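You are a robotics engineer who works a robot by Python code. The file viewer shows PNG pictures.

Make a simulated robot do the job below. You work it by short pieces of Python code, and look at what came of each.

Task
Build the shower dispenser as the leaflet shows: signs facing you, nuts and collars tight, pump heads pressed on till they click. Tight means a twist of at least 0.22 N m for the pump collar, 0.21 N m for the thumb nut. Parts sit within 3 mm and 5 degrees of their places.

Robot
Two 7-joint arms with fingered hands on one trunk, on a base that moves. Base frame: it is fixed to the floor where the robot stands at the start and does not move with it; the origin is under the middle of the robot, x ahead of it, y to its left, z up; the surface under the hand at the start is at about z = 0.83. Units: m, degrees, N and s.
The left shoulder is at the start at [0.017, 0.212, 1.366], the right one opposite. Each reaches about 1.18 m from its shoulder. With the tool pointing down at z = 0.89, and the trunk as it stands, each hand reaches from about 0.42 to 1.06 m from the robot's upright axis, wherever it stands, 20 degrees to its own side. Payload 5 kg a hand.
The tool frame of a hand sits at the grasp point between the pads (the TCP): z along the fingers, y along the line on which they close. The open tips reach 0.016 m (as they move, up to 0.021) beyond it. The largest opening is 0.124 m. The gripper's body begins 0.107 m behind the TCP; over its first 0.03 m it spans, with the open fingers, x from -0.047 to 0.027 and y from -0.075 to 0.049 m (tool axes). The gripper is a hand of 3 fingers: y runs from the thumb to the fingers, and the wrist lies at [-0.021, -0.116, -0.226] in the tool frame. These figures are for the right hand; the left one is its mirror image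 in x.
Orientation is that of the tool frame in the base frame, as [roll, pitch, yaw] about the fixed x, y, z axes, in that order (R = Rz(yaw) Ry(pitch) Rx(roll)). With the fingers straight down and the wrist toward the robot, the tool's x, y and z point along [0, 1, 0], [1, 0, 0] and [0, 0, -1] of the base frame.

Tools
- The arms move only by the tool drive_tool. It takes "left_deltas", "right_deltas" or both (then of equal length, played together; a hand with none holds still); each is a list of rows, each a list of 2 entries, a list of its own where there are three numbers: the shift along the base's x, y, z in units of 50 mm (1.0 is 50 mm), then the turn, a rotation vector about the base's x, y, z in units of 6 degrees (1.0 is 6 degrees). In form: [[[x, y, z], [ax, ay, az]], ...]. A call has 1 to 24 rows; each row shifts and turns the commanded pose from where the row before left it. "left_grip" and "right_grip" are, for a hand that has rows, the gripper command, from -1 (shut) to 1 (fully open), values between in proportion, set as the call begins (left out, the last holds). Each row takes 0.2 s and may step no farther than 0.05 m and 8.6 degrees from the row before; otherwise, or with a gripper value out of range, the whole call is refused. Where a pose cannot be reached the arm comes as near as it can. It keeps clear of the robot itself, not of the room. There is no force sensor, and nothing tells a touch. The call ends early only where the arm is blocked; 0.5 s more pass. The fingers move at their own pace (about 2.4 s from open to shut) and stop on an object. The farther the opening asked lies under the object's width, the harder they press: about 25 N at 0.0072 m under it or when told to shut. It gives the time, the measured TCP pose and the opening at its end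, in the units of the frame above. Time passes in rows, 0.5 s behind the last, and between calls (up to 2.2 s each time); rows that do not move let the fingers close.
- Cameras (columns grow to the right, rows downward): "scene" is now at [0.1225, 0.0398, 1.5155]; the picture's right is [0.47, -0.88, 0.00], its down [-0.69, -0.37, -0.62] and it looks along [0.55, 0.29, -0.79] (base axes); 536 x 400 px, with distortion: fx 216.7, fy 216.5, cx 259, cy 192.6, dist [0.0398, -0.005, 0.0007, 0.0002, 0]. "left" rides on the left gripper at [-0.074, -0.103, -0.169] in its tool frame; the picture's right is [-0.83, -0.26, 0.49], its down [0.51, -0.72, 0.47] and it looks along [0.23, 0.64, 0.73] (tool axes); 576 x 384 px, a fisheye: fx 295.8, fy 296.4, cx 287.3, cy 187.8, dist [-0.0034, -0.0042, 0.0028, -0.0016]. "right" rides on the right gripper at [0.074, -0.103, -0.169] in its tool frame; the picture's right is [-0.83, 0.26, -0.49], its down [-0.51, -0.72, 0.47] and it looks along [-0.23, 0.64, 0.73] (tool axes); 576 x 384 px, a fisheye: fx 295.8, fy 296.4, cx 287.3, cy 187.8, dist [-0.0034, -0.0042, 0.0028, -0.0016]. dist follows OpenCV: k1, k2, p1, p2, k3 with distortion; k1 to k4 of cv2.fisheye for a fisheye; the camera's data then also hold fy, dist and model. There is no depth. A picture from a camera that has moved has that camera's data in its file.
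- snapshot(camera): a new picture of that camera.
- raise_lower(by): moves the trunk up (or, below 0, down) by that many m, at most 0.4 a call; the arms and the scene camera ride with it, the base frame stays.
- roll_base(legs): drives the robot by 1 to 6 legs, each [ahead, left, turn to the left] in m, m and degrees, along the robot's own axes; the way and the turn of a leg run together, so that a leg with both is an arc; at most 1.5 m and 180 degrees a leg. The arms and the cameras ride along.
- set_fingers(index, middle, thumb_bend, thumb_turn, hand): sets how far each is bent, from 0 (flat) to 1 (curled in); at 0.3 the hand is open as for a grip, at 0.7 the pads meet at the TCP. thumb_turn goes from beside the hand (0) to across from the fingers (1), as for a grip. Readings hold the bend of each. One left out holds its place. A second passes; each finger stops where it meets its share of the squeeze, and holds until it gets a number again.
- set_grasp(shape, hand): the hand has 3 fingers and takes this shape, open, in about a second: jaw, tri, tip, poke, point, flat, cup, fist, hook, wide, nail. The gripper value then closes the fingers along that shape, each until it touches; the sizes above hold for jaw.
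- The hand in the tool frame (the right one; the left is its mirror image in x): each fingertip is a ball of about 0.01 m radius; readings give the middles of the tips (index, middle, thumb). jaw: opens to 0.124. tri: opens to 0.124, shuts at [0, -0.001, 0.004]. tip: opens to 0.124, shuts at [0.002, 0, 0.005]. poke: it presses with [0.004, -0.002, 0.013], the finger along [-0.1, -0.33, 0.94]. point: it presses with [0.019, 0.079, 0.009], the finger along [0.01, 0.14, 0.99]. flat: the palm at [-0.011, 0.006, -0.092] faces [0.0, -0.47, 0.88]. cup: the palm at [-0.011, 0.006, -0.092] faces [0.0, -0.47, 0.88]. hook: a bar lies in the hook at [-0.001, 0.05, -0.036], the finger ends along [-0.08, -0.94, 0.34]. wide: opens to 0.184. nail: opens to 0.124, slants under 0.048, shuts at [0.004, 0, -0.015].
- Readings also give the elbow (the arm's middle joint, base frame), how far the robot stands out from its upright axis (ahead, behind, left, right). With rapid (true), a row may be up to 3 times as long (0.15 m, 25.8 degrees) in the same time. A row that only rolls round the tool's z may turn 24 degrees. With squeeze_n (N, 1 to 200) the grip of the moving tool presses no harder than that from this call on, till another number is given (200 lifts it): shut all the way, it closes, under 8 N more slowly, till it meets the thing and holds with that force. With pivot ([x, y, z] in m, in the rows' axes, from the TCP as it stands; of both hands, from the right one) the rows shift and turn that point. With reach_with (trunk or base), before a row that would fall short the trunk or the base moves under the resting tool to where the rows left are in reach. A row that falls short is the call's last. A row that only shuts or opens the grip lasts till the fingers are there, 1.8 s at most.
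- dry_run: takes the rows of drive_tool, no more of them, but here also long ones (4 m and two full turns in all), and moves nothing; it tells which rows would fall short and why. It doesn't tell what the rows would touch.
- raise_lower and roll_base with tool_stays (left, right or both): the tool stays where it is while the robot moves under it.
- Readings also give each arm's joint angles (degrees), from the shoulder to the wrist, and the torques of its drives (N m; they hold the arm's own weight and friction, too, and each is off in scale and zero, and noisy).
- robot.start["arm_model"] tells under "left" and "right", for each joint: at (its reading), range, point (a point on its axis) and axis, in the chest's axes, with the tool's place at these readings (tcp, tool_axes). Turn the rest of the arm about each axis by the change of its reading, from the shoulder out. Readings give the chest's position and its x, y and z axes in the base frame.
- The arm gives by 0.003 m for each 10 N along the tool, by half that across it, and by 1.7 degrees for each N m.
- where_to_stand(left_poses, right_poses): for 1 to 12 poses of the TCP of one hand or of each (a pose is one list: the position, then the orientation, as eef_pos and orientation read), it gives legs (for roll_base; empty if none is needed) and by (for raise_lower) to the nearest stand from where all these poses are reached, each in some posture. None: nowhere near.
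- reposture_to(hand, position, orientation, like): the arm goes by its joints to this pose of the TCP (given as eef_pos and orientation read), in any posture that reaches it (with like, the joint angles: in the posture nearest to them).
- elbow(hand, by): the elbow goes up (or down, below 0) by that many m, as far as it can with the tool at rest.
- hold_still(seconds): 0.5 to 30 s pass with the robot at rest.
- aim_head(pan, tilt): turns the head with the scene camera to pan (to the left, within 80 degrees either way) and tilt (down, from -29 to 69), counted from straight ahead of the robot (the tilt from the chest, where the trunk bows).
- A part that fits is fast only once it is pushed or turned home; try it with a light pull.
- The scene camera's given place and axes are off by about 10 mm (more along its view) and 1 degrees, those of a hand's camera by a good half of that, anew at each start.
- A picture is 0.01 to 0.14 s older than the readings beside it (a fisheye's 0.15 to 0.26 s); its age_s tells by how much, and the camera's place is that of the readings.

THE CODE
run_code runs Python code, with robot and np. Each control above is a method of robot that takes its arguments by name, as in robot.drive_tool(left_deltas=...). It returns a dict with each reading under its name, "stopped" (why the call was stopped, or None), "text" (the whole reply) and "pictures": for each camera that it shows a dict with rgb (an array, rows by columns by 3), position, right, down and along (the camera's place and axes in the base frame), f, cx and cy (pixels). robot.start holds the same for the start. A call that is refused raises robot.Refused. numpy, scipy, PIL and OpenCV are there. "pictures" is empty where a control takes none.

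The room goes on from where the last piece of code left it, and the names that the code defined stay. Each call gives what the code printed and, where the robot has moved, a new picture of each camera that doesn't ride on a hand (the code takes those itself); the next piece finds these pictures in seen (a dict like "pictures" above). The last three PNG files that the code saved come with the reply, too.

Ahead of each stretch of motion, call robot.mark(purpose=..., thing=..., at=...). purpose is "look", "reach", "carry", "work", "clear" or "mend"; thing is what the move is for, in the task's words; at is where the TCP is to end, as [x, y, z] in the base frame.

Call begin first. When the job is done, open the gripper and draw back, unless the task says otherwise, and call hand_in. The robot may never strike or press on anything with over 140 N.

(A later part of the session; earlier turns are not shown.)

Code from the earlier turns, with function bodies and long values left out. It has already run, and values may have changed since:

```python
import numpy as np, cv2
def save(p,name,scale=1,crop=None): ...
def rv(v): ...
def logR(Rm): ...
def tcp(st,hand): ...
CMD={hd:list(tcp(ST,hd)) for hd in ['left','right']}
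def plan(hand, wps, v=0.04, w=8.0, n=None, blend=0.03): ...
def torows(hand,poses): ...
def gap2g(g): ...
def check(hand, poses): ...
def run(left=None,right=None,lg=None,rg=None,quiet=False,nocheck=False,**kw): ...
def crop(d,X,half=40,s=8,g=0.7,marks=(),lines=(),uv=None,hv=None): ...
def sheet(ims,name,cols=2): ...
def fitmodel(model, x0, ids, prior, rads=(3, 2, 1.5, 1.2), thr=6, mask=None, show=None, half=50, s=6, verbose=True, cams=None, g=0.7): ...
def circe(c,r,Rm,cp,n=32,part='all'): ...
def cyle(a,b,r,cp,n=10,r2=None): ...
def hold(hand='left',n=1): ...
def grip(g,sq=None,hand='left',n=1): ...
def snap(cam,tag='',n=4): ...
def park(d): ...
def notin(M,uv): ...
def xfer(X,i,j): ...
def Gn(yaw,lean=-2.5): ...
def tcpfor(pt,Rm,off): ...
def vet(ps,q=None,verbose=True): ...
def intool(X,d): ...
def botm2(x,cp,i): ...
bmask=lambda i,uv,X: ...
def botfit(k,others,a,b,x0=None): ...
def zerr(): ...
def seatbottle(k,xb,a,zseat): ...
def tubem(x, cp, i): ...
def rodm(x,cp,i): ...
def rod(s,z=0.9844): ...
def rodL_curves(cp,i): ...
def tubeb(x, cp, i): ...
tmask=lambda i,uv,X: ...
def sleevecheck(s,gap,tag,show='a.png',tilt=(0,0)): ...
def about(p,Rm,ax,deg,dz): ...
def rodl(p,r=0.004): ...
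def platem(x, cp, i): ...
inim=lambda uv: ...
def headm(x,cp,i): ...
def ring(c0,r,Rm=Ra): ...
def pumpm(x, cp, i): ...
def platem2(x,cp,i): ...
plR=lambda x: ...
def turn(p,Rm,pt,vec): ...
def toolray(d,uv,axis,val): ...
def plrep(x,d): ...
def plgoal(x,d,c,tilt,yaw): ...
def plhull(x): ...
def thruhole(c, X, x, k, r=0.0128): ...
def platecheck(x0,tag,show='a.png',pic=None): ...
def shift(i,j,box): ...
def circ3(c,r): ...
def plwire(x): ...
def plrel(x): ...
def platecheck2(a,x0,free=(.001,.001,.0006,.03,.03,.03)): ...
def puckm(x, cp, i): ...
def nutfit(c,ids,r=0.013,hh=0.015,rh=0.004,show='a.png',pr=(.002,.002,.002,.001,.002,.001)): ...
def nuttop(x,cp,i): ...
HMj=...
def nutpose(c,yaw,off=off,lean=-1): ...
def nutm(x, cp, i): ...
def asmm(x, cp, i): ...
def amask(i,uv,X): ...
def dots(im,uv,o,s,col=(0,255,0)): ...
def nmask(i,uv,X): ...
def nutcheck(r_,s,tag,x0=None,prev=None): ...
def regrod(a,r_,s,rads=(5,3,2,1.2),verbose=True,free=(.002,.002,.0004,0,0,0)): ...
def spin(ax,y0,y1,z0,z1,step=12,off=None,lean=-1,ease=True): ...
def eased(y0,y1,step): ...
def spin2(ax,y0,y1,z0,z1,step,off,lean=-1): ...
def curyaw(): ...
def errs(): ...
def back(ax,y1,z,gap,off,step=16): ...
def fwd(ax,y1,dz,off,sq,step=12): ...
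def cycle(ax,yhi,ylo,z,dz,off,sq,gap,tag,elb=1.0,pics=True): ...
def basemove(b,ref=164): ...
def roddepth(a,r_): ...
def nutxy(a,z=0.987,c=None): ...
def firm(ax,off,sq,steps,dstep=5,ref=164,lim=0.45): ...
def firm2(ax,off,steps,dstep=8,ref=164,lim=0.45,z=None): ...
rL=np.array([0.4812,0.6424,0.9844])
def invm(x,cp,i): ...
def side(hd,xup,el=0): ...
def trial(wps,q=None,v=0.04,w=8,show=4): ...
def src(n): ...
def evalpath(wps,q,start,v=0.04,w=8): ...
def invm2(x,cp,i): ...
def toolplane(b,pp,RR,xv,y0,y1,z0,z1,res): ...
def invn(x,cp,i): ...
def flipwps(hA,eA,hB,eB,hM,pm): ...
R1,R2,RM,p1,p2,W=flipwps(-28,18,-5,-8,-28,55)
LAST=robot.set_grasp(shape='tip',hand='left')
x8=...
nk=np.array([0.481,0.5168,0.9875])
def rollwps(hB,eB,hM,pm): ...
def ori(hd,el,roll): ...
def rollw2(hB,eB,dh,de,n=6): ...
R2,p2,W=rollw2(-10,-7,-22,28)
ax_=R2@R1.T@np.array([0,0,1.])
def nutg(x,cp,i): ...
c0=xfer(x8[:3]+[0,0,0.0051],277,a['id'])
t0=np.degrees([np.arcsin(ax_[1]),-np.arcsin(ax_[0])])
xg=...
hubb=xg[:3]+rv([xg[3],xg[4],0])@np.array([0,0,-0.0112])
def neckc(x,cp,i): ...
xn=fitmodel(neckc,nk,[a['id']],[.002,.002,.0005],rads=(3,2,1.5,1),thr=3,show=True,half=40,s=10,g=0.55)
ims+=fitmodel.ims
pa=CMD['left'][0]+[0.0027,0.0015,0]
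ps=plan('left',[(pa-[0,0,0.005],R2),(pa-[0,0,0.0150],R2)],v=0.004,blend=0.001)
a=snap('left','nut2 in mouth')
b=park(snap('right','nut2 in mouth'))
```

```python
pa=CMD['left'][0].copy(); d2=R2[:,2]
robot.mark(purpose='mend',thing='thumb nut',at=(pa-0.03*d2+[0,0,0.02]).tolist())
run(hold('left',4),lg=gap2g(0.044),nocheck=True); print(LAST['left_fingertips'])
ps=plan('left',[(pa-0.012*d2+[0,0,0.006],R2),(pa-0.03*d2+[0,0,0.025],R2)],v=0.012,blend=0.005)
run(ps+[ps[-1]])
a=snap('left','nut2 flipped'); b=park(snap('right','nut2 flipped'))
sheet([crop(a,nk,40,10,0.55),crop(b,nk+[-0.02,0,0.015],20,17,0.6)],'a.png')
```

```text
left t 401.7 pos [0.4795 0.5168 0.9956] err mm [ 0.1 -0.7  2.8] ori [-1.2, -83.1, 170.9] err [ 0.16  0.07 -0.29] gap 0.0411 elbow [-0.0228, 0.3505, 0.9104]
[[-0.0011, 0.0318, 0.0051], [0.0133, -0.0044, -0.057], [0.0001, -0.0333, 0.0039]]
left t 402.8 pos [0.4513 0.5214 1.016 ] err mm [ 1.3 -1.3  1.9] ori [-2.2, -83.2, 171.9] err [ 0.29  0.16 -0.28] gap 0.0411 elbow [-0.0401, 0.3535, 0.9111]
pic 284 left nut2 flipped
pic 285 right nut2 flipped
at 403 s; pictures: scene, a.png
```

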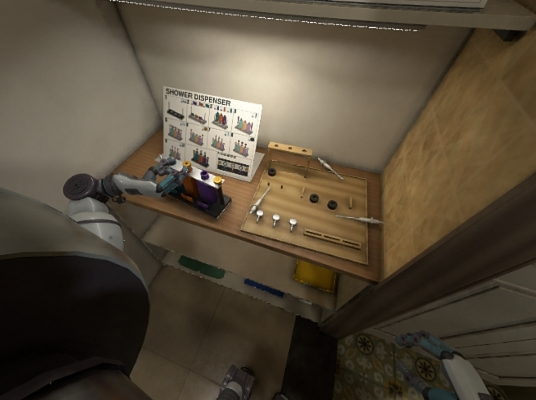

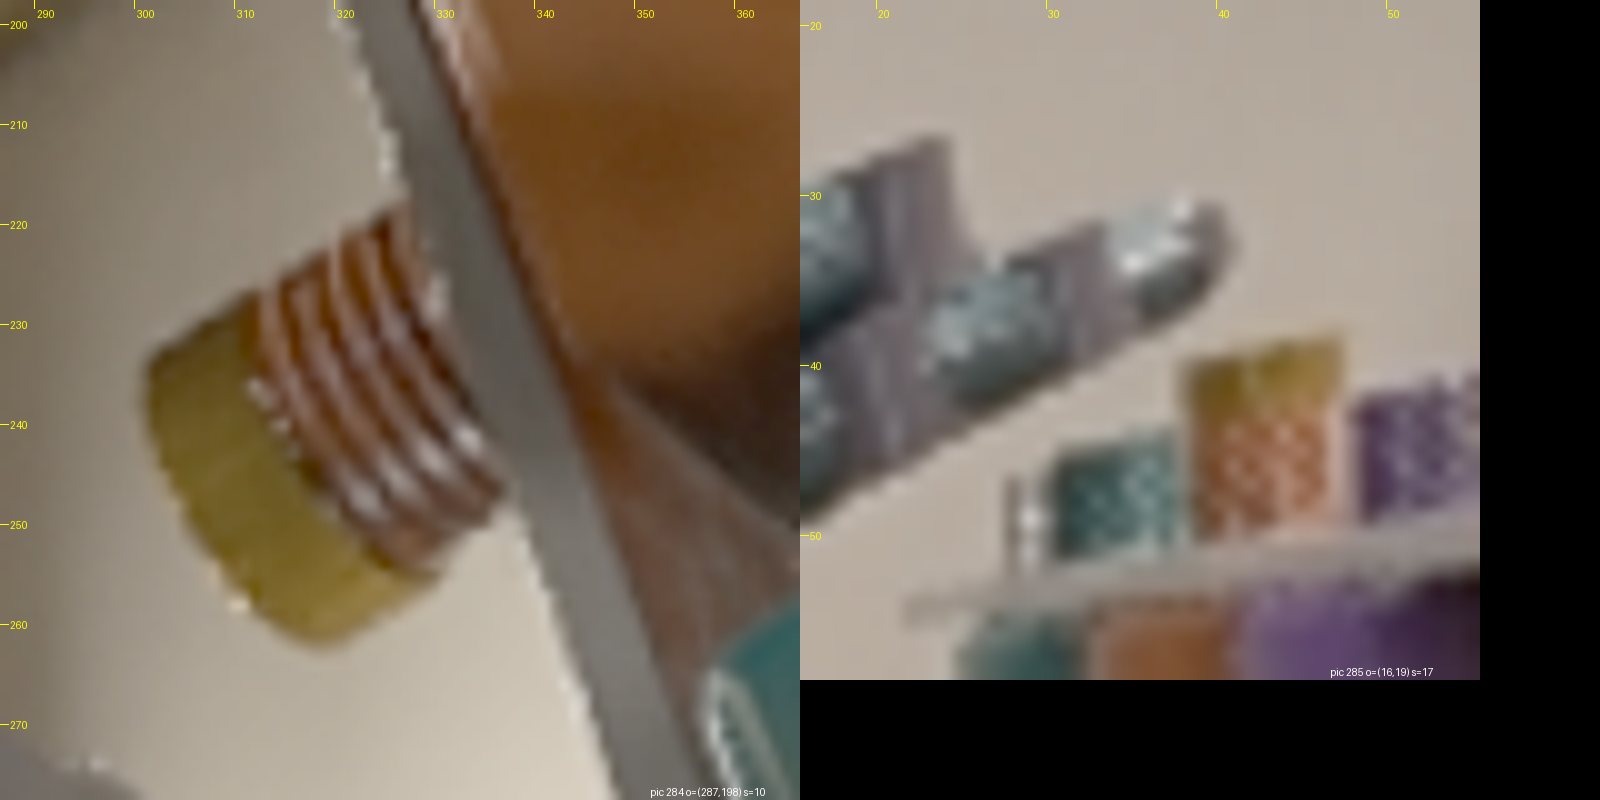

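```python
nt=np.array([0.4805,0.5175,0.9977]); offn=np.array([0.0025,0.0003,-0.0005])
Rt=Gn(130,-1); pt=tcpfor(nt,Rt,offn)
Rh=rv(logR(Gn(85,-1)@R2.T)*0.5)@R2
o=trial([(np.r_[0.45,0.52,1.05],Rh),(np.r_[0.47,0.52,1.05],Gn(85,-1)),(pt+[0,0,0.035],Rt)],show=3)
try:
    print(robot.dry_run(left_deltas=torows('left',plan('left',[(np.r_[0.45,0.52,1.05],Rh),(np.r_[0.47,0.52,1.05],Gn(85,-1)),(pt+[0,0,0.035],Rt)])))['text'][:600])
except Exception as e: print(e)
```

```text
0 [0.45  0.523 1.016] [  -0.   13.   53.  105.  113.  -90. -163.] elb [-0.05  0.35  0.91] err 0.0 marg 9.0 [0.16 0.42 0.15 0.11]
3 [0.45  0.522 1.03 ] [  -4.   10.   53.  116.  103.  -76. -137.] elb [-0.08  0.33  0.91] err 0.0 marg 28.0 [0.19 0.42 0.19 0.17]
6 [0.45  0.521 1.043] [  -6.   12.   51.  126.   86.  -67. -104.] elb [-0.09  0.34  0.92] err 0.0 marg 18.0 [0.22 0.39 0.23 0.22]
9 [0.453 0.52  1.05 ] [ -4.  16.  48. 131.  66. -71. -69.] elb [-0.07  0.37  0.92] err 0.0 marg 13.0 [0.23 0.35 0.26 0.25]
12 [0.461 0.52  1.05 ] [  3.  21.  44. 132.  52. -84. -40.] elb [-0.01  0.41  0.93] err 0.0 marg 12.0 [0.23 0.29 0.28 0.24]
15 [0.468 0.52  1.05 ] [  11.   26.   38.  127.   45. -100.  -18.] elb [0.05 0.44 0.95] err 0.0 marg 15.0 [0.21 0.22 0.28 0.21]
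18 [0.475 0.518 1.043] [  13.   24.   34.  129.   30. -104.   -1.] elb [0.07 0.42 0.94] err 0.0 marg 11.0 [0.2  0.21 0.32 0.19]
21 [0.481 0.516 1.034] [  15.   20.   28.  131.    9. -107.   16.] elb [0.09 0.39 0.93] err 0.0 marg 8.0 [0.18 0.21 0.37 0.18]
22 [0.482 0.515 1.032] [  16.   19.   27.  131.    6. -107.   18.] elb [0.09 0.39 0.93] err 0.0 marg 8.0 [0.17 0.21 0.37 0.17]
every row is in reach
left fingertips at the last pose, as now bent (base frame): [[0.508, 0.534, 1.029], [0.47, 0.522, 1.091], [0.457, 0.494, 1.029]]
at 403 s; pictures: scene
```

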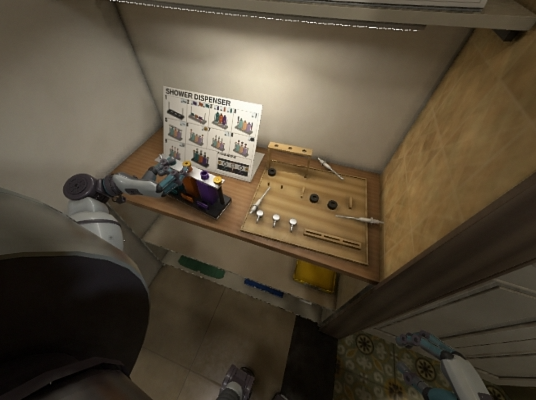

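```python
robot.mark(purpose='reach',thing='thumb nut',at=pt.tolist())
ps=plan('left',[(np.r_[0.45,0.52,1.05],Rh),(np.r_[0.47,0.52,1.05],Gn(85,-1)),(pt+[0,0,0.035],Rt)],v=0.04,w=8,blend=0.03)
run(ps); LAST=robot.set_grasp(shape='jaw',hand='left')
LAST=robot.elbow(hand='left',by=0.06); print(LAST['left_elbow'],LAST['left_joint angles'])
ps=plan('left',[(pt+[0,0,0.024],Rt)],v=0.002,blend=0.001); run(ps+[ps[-1]],lg=gap2g(0.040))
a=snap('left','nut2 top pre'); print(LAST['left_fingertips'])
x9=fitmodel(nutm,np.r_[nt,0,0,0.0134,0.0103,0.0041],[a['id']],[.002,.002,0,0,0,0,0,0],rads=(4,3,2,1.2),thr=3,mask=lambda i,uv,X:notin(HMj,uv),show='b.png',half=36,s=11)
print(intool(x9[:3],a)); save(a,'a.png',2)
```

```text
left t 407.9 pos [0.4816 0.5145 1.0331] err mm [-0.3 -0.9  0.9] ori [179.1, 0.0, 129.8] err [-0.06  0.08 -0.2 ] gap 0.0412 elbow [0.0606, 0.4379, 0.946]
[0.0203, 0.5293, 1.0085] [5.2, 40.3, 20.2, 131.0, 21.3, -101.8, 42.5]
left t 413.8 pos [0.4827 0.5143 1.0238] err mm [ 0.8 -1.1  2.6] ori [179.1, -0.1, 129.7] err [ 0.01  0.14 -0.3 ] gap 0.0401 elbow [0.0127, 0.5256, 1.0056]
pic 286 left nut2 top pre
[[-0.0088, 0.0296, 0.0053], [0.0148, 0.0296, 0.0054], [0.0005, -0.0296, 0.0037]]
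fit [0.4808 0.5176 0.9977 0.     0.     0.0134 0.0103 0.0041] 
 sd [0.0001 0.0001 0.     0.     0.     0.     0.     0.    ] n [81] med px 0.17
[0.0032 0.0001 0.0254]
at 414 s; pictures: scene, b.png, a.png
```

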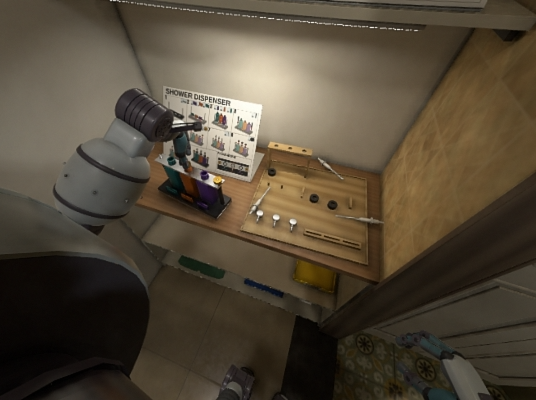

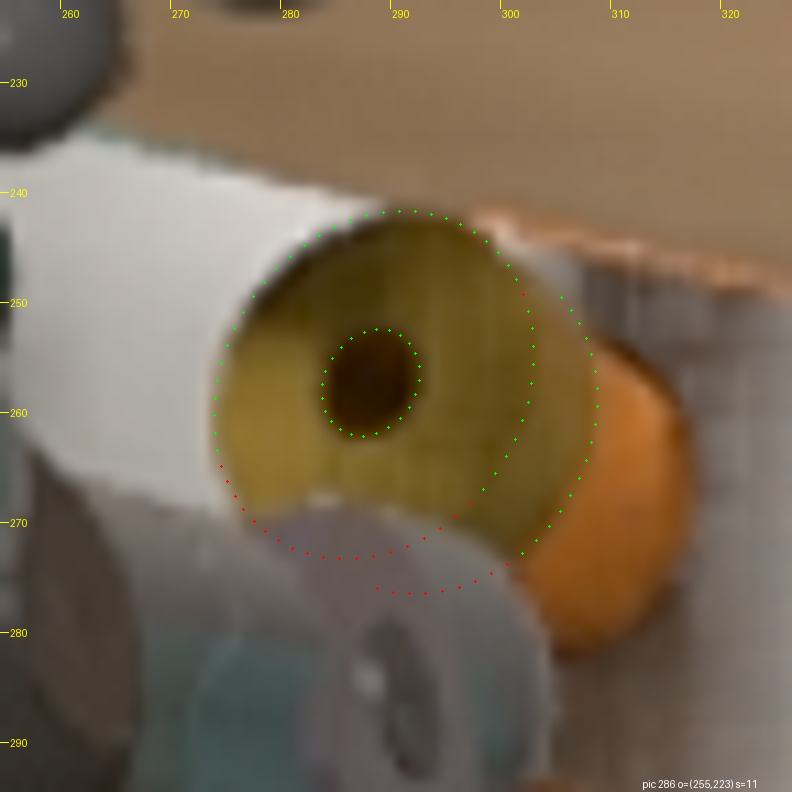

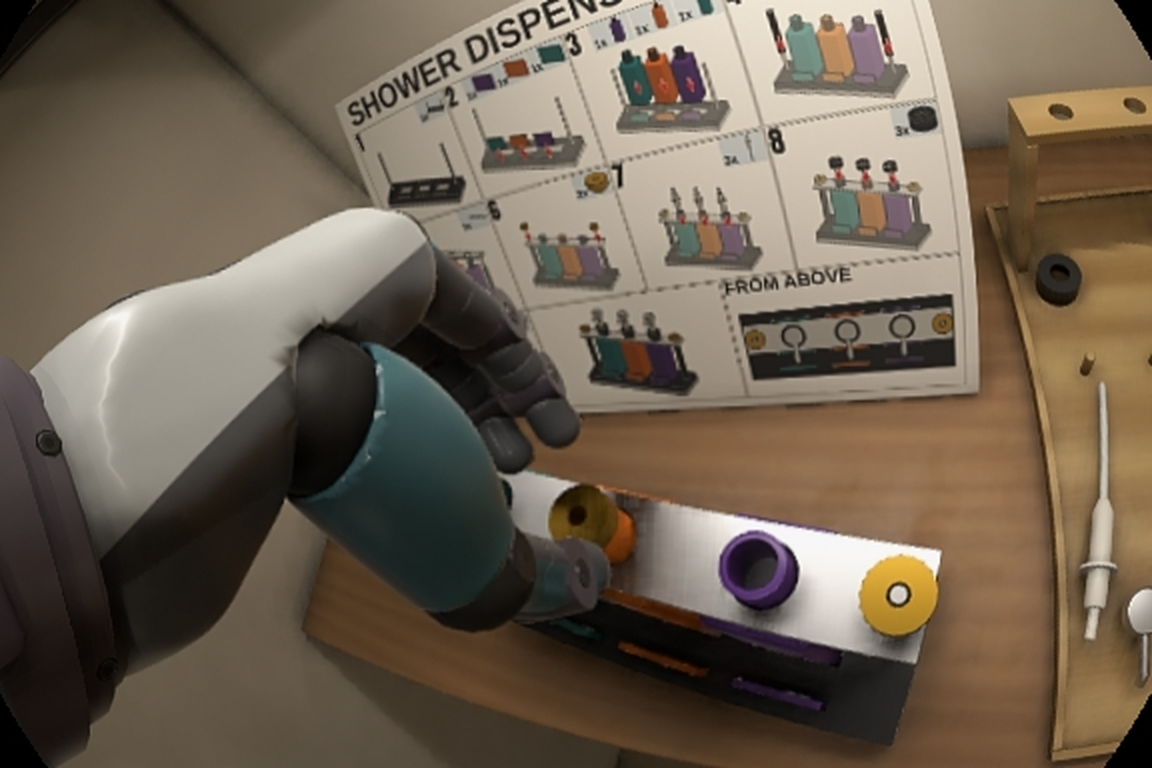

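```python
pg=CMD['left'][0]+Rt@np.array([0.0007,-0.0004,0.0255]); print(pg)
ps=plan('left',[(pg,Rt)],v=0.007,blend=0.002); run(ps+[ps[-1]])
a=snap('left','nut2 top at')
x9=fitmodel(nutm,x9,[a['id']],[.002,.002,0,0,0,0,0,0],rads=(3,2,1.2),thr=3,mask=lambda i,uv,X:notin(HMj,uv),show=True,half=30,s=10); ims=fitmodel.ims
t=intool(x9[:3],a); print(t)
if abs(t[0]-0.0025)<0.0015 and abs(t[1])<0.002 and abs(t[2])<0.002:
    grip(0.0205,9,n=4)
    robot.mark(purpose='carry',thing='thumb nut',at=[0.481,0.642,1.003])
    ps=plan('left',[(pg+[0,0,0.018],Rt)],v=0.006,blend=0.002); run(ps+[ps[-1]]); print(LAST['left_fingertips'])
    a=snap('left','nut2 top lifted')
    x9=fitmodel(nutm,np.r_[x9[:3]+[0,0,0.018],x9[3:]],[a['id']],[.002,.002,0.0003,2,2,0,0,0],rads=(3,2,1.2),thr=3,mask=nmask,show=True,half=30,s=10); ims+=fitmodel.ims
    print(intool(x9[:3],a))
sheet(ims,'a.png')
```

```text
[0.4815 0.516  0.9957]
left t 415.2 pos [0.4823 0.5154 0.9972] err mm [ 0.8 -0.6  1.5] ori [179.1, -0.1, 129.7] err [ 0.01  0.14 -0.3 ] gap 0.0401 elbow [0.0004, 0.5187, 0.9998]
pic 287 left nut2 top at
fit [0.4802 0.517  0.9977 0.     0.     0.0134 0.0103 0.0041] 
 sd [0.0001 0.0001 0.     0.     0.     0.     0.     0.    ] n [60] med px 0.21
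[ 0.002  -0.0002 -0.0004]
left t 417.3 pos [0.4824 0.5154 0.9972] err mm [ 0.9 -0.6  1.5] ori [179.1, -0.1, 129.7] err [ 0.01  0.14 -0.3 ] gap 0.022 elbow [0.0004, 0.5187, 0.9998]
tips [[-0.0095, 0.0188, 0.0048], [0.0149, 0.0189, 0.0039], [0.0007, -0.0221, 0.0035]] bend [0.64, 0.65, 0.63, 1.0]
left t 418.5 pos [0.4819 0.5164 1.0159] err mm [0.4 0.4 2.2] ori [179.0, -0.1, 129.7] err [ 0.08  0.06 -0.3 ] gap 0.022 elbow [0.0079, 0.5247, 1.0009]
[[-0.0085, 0.0195, 0.0039], [0.0151, 0.019, 0.0051], [0.0007, -0.0221, 0.0035]]
pic 288 left nut2 top lifted
fit [ 0.4811  0.5206  1.0158 -0.3685 -0.7027  0.0134  0.0103  0.0041] 
 sd [0.0002 0.0003 0.0003 1.1876 1.7139 0.     0.     0.    ] n [31] med px 0.1
[ 0.0036  0.0018 -0.    ]
at 419 s; pictures: scene, a.png
```

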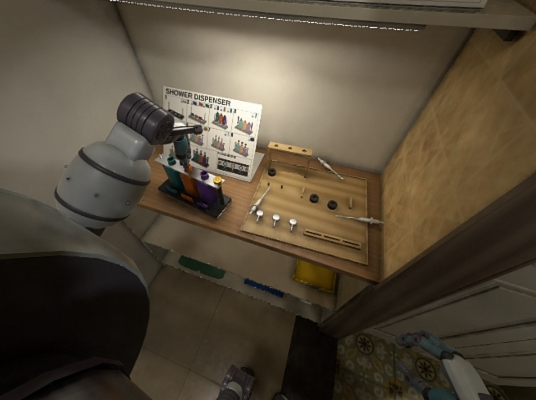

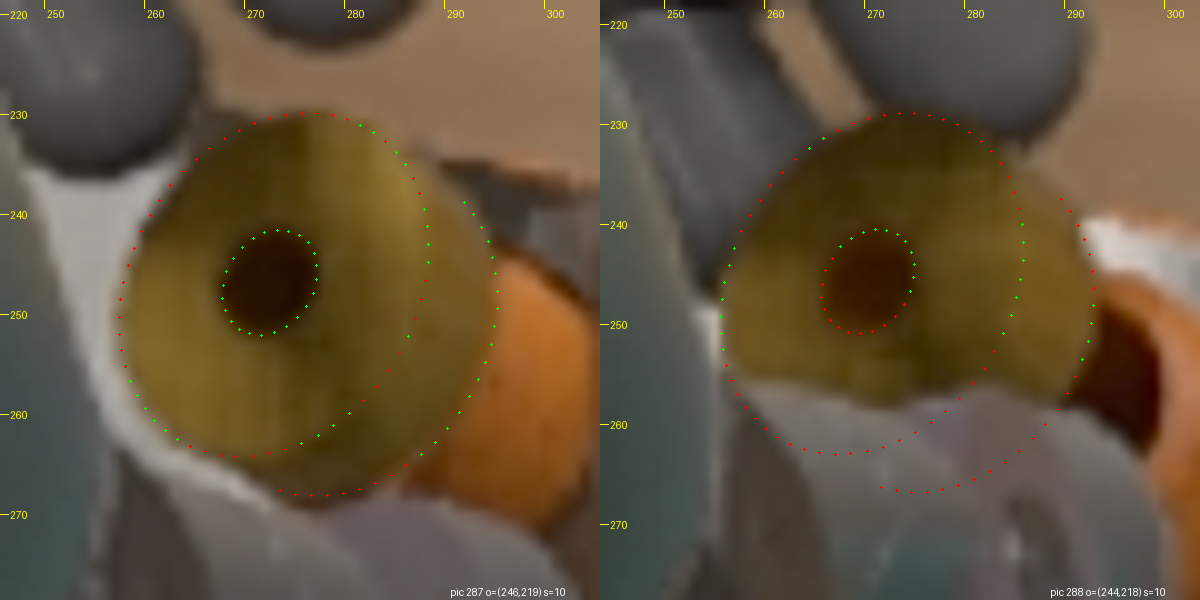

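```python
off=np.array([0.0036,0.0012,0.0]); prev=(a['id'],x9)
ps=plan('left',[nutpose(np.r_[0.482,0.59,1.016],140,off),nutpose(np.r_[rL[:2]+[-0.0003,0.0005],1.016],150,off),nutpose(np.r_[rL[:2]+[-0.0003,0.0005],1.0065],150,off)],v=0.018,w=4,blend=0.01)
if vet(ps):
    run(ps+[ps[-1]])
    a,x9=nutcheck(rL,1,'nut2 over rod',prev=prev)
```

```text
rows 9 clear asm/shelf/wall/table [0.167 0.176 0.217 0.212] err 0.0 margin [ 70.  62. 122.  14. 145.  14. 123.] end [   6.   40.   25.  119.   14. -101.   49.] [0.02 0.53 1.01]
left t 421.0 pos [0.4843 0.6403 1.0089] err mm [0.9 0.2 2.4] ori [178.9, -0.2, 149.5] err [ 0.19  0.12 -0.5 ] gap 0.022 elbow [0.0221, 0.5323, 1.0095]
pic 289 left nut2 over rod
pic 290 right nut2 over rod
reg 289 [-0.0005  0.0003 -0.0016  0.      0.      0.    ] n 33 med 0.07081364907916005
fit [0.4826 0.6438 1.0075 0.0836 3.7964 0.0134 0.0103 0.0041] 
 sd [0.0002 0.0002 0.0002 1.0976 2.0519 0.     0.     0.    ] n [31] med px 0.14
in tool [ 0.003   0.0021 -0.    ] hub bottom - rod top [0.0004 0.0014 0.0046] [[-0.008, 0.0196, 0.005], [0.0152, 0.0182, 0.0044], [0.0007, -0.0221, 0.0035]]
at 421 s; pictures: scene, a.png
```

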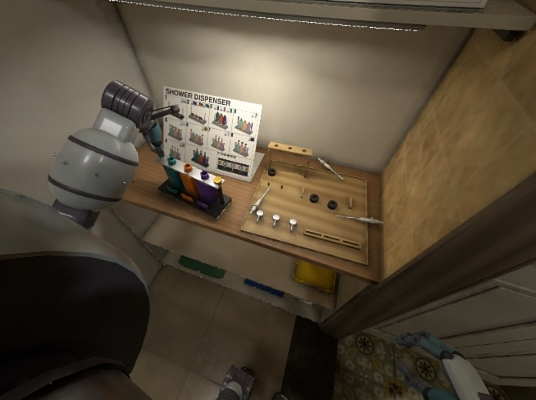

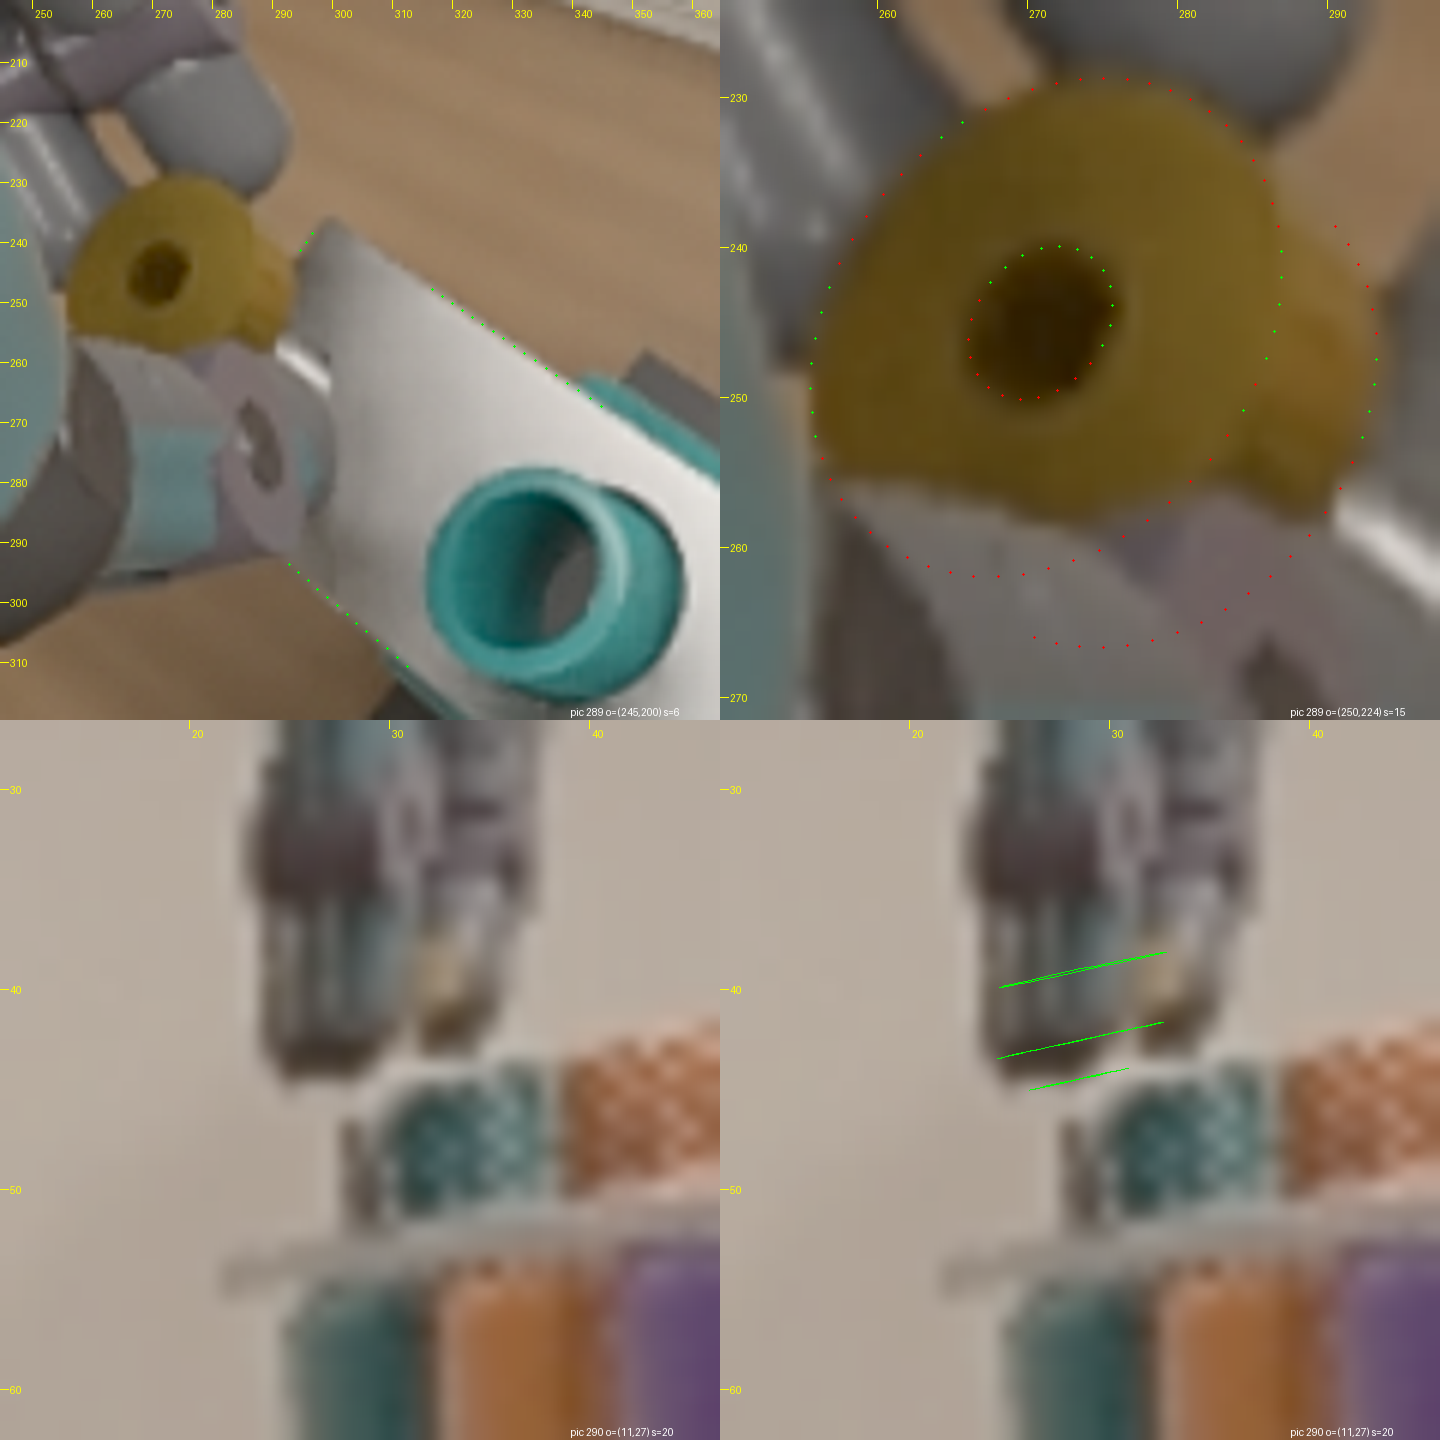

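```python
robot.mark(purpose='work',thing='thumb nut',at=[0.481,0.642,0.988])
pc,Rc=CMD['left']; off=np.array([0.0024,0.0008,0.0]); axL=(pc+Rc@off)+[-0.001,-0.0003,0]; print(axL)
ps=[nutpose(np.r_[axL[:2],z],y,off) for z,y in ((1.004,150),(1.0015,149),(0.9995,146),(0.998,142),(0.9965,138),(0.9965,138))]
run(ps); print(LAST['left_fingertips'],LAST['left_joint torques'])
a,x9=nutcheck(rL,1,'nut2 entering',prev=(a['id'],x9))
```

```text
[0.4807 0.6417 1.0065]
left t 422.7 pos [0.4819 0.6388 0.9988] err mm [-0.1 -0.7  2.3] ori [179.1, -0.2, 138.0] err [0.06 0.22 0.  ] gap 0.0187 elbow [-0.0048, 0.538, 1.0153]
[[-0.0094, 0.019, 0.005], [0.0153, 0.0193, 0.0047], [0.0002, -0.022, 0.004]] [12.53, 26.54, 12.03, 10.49, -0.54, 0.8, 0.32]
pic 291 left nut2 entering
pic 292 right nut2 entering
reg 291 [ 0.0006 -0.     -0.0001  0.      0.      0.    ] n 27 med 0.05676536087566568
fit [0.4814 0.6417 0.9981 5.0002 3.6372 0.0134 0.0103 0.0041] 
 sd [0.0002 0.0002 0.0002 1.6925 0.9997 0.     0.     0.    ] n [28] med px 0.17
in tool [ 0.0028  0.0013 -0.0001] hub bottom - rod top [-0.0008  0.0007 -0.0048] [[-0.0094, 0.019, 0.005], [0.0153, 0.0193, 0.0047], [0.0002, -0.022, 0.004]]
at 423 s; pictures: scene, a.png
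```

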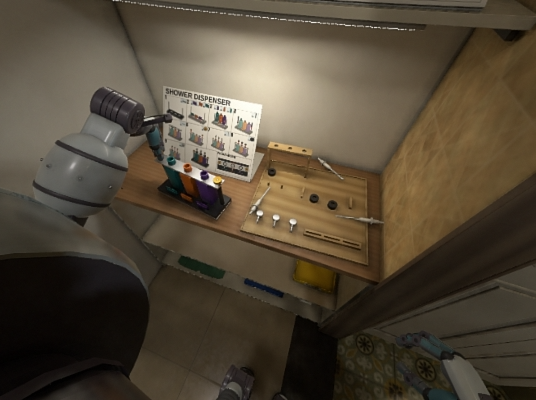

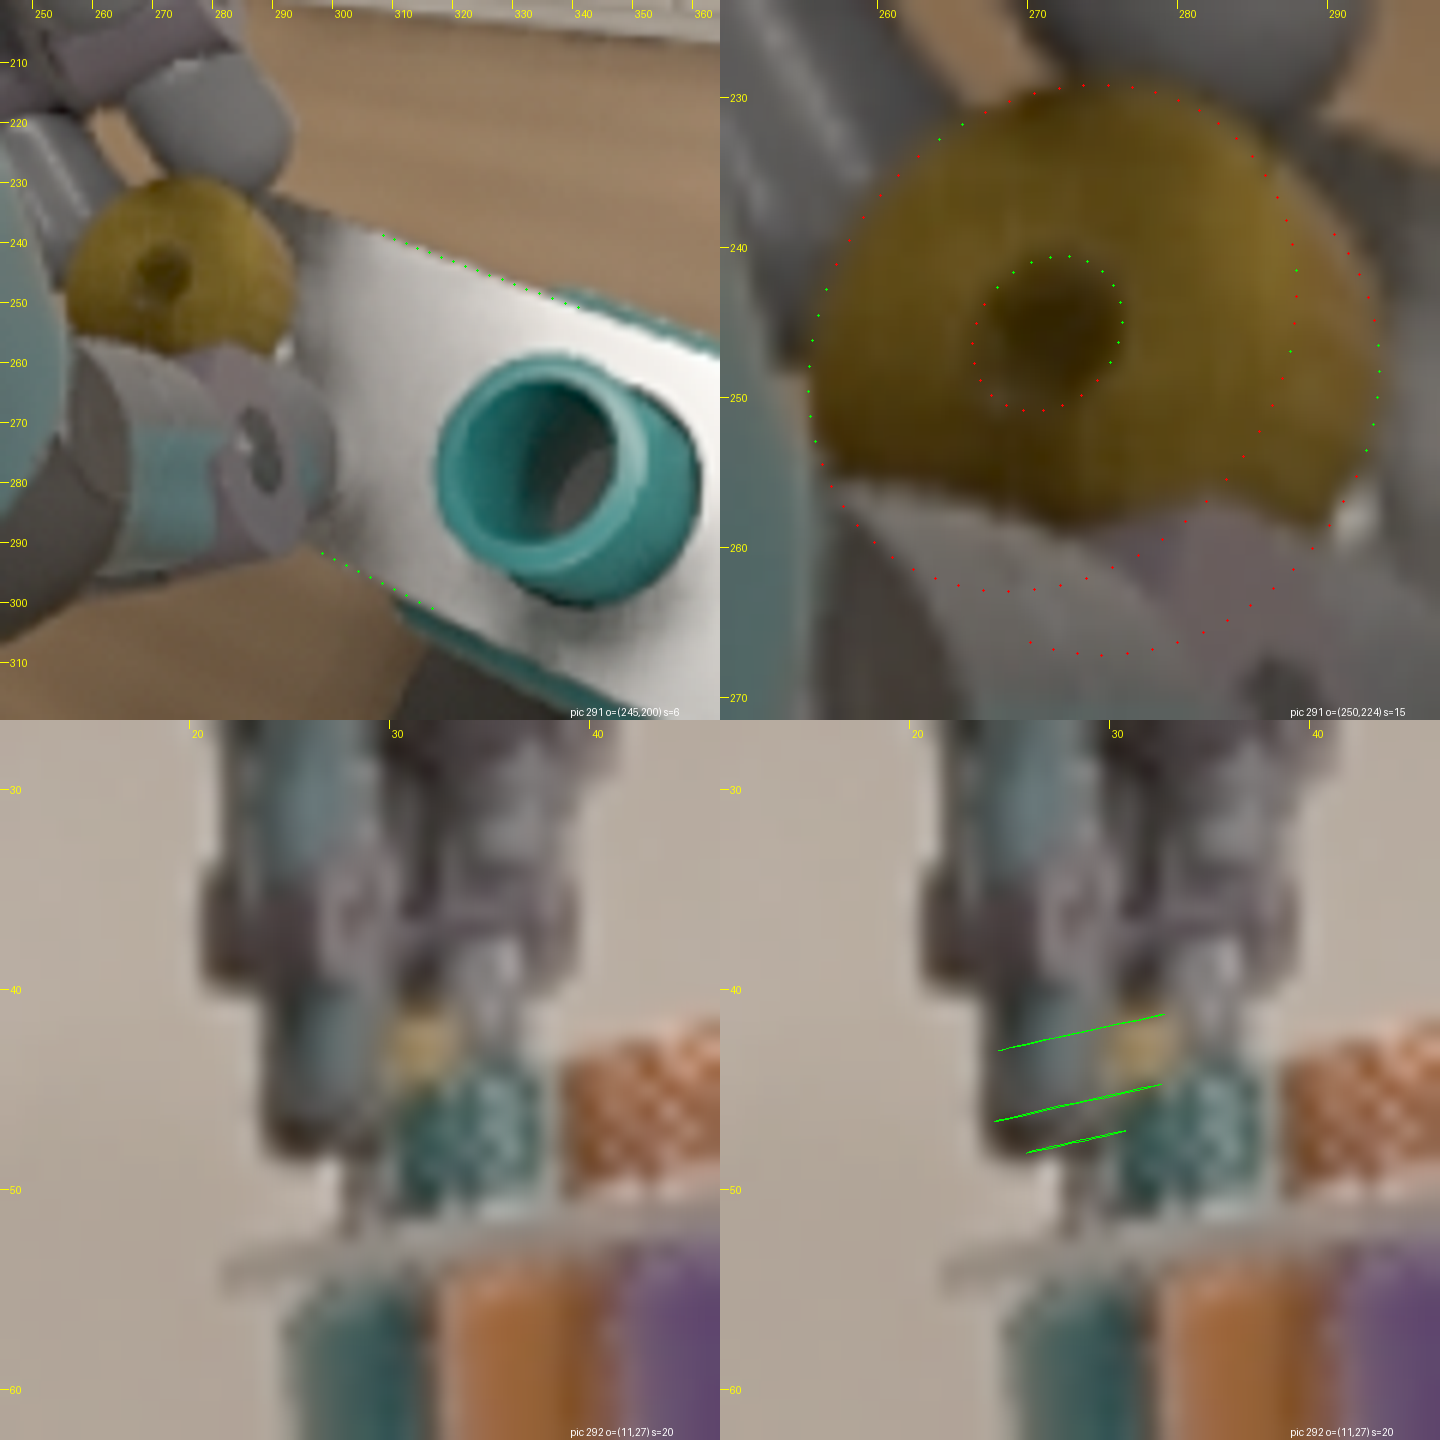

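```python
ps=spin2(axL,138,95,0.9965,0.9892,9,off); run(ps+[ps[-1]]); print(LAST['left_fingertips'],LAST['left_joint torques'])
a,x9=nutcheck(rL,1,'nut2 on rod',prev=(a['id'],x9))
ps=spin2(axL,95,0,0.9892,0.9885,12,off); vet(ps)
```

```text
left t 424.3 pos [0.481  0.6391 0.9915] err mm [ 0.8 -0.1  2.3] ori [179.1, -0.2, 94.6] err [ 0.19  0.12 -0.4 ] gap 0.0201 elbow [-0.0502, 0.5707, 1.0557]
[[-0.0085, 0.0197, 0.0055], [0.0158, 0.0194, 0.0046], [0.0002, -0.022, 0.004]] [9.59, 29.62, 13.87, 9.65, 0.53, 0.86, 0.25]
pic 293 left nut2 on rod
pic 294 right nut2 on rod
reg 293 [ 0.0004 -0.001  -0.0001  0.      0.      0.    ] n 64 med 0.21067138418580852
fit [0.4815 0.6418 0.991  2.4944 0.4178 0.0134 0.0103 0.0041] 
 sd [0.0003 0.0002 0.0002 1.2487 1.9526 0.     0.     0.    ] n [35] med px 0.15
in tool [ 0.0041  0.0009 -0.0001] hub bottom - rod top [ 0.0002  0.0001 -0.012 ] [[-0.0085, 0.0197, 0.0055], [0.0158, 0.0194, 0.0046], [0.0002, -0.022, 0.004]]
rows 9 clear asm/shelf/wall/table [0.16  0.101 0.092 0.243] err 0.0 margin [ 59.  70. 111.  34.  65.  11.  78.] end [  17.   63.    7.   81.   99. -104.  -94.] [0.08 0.64 1.16]
at 424 s; pictures: scene, a.png
```

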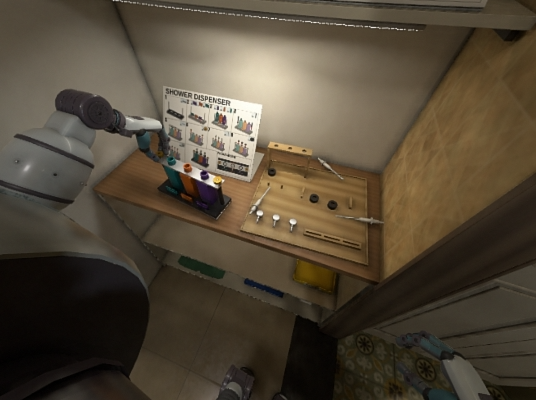

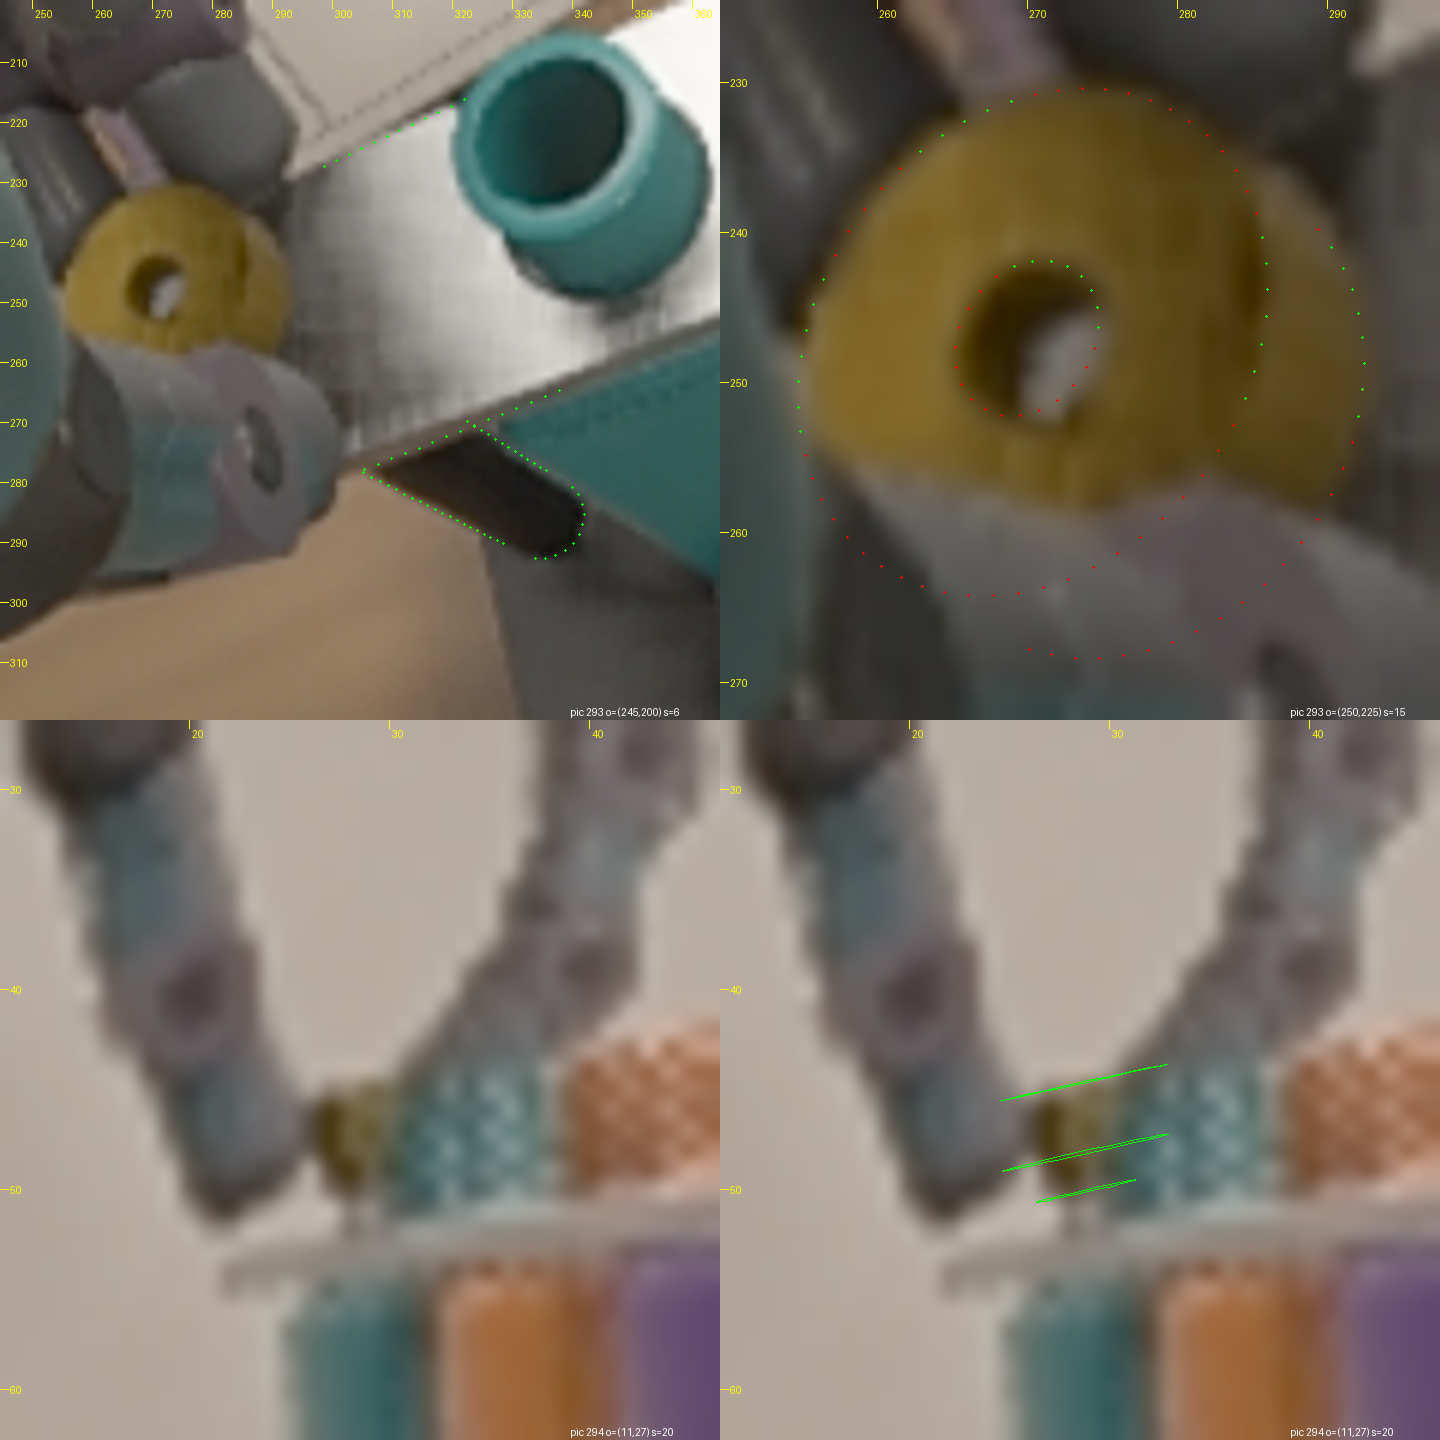

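```python
off=np.array([0.0032,0.0006,0.0]); axL=np.array([0.4808,0.6421,0.99])
ps=spin2(axL,95,3,0.9892,0.9883,12,off); run(ps); print(LAST['left_fingertips'],LAST['left_joint torques'],LAST['left_joint angles'])
a1=snap('left','nut2 stroke1 end')
vet(spin2(axL,3,165,0.9885,0.9885,16,off))
back(axL,165,0.9885,0.029,off); print(errs(),LAST['left_elbow'],LAST['left_joint angles'],LAST['left_fingertips'])
a=snap('left','nut2 open 1'); b=park(snap('right','nut2 open 1')); print('depth',roddepth(a,rL),'base',basemove(b))
sheet([crop(a1,None,50,7,0.6,uv=np.array([280,240])),crop(a,None,50,7,0.6,uv=np.array([280,250])),crop(b,rL,20,17,0.6)],'a.png',cols=3)
```

```text
left t 426.5 pos [0.4776 0.6425 0.9901] err mm [ 0.  -0.   1.8] ori [178.9, 0.1, 2.9] err [-0.11  0.09 -0.1 ] gap 0.02 elbow [0.0686, 0.6462, 1.1676]
[[-0.0086, 0.0192, 0.0049], [0.0153, 0.0188, 0.0052], [-0.0003, -0.0235, 0.0044]] [18.91, 36.98, 15.21, 6.77, 1.4, -0.25, 0.18] [15.0, 64.5, 8.1, 81.4, 101.3, -101.6, -91.7]
pic 295 left nut2 stroke1 end
rows 12 clear asm/shelf/wall/table [0.141 0.113 0.092 0.2  ] err 0.0 margin [ 55.  65. 111.  26.  63.   8.  86.] end [   8.   42.   19.  116.    9. -107.   64.] [0.03 0.54 1.02]
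(array([ 0.2, -1.4,  2.1]), array([ 0.07, -0.12, -0.1 ])) [0.0319, 0.5455, 1.0233] [7.3, 42.9, 19.0, 116.7, 9.4, -107.1, 65.1] [[-0.0086, 0.0239, 0.0045], [0.0163, 0.0246, 0.0048], [-0.0007, -0.0253, 0.0031]]
pic 296 left nut2 open 1
pic 297 right nut2 open 1
depth 3.79 base [-0.06 -0.05]
at 430 s; pictures: scene
```

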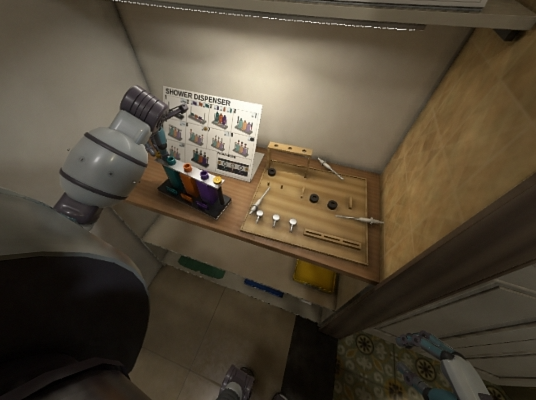

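```python
sheet([crop(a1,None,50,6,0.6,uv=np.array([280,240])),crop(a,None,50,6,0.6,uv=np.array([280,250])),crop(b,rL,20,15,0.6)],'a.png',cols=3)
```

```text
at 430 s; pictures: a.png
```

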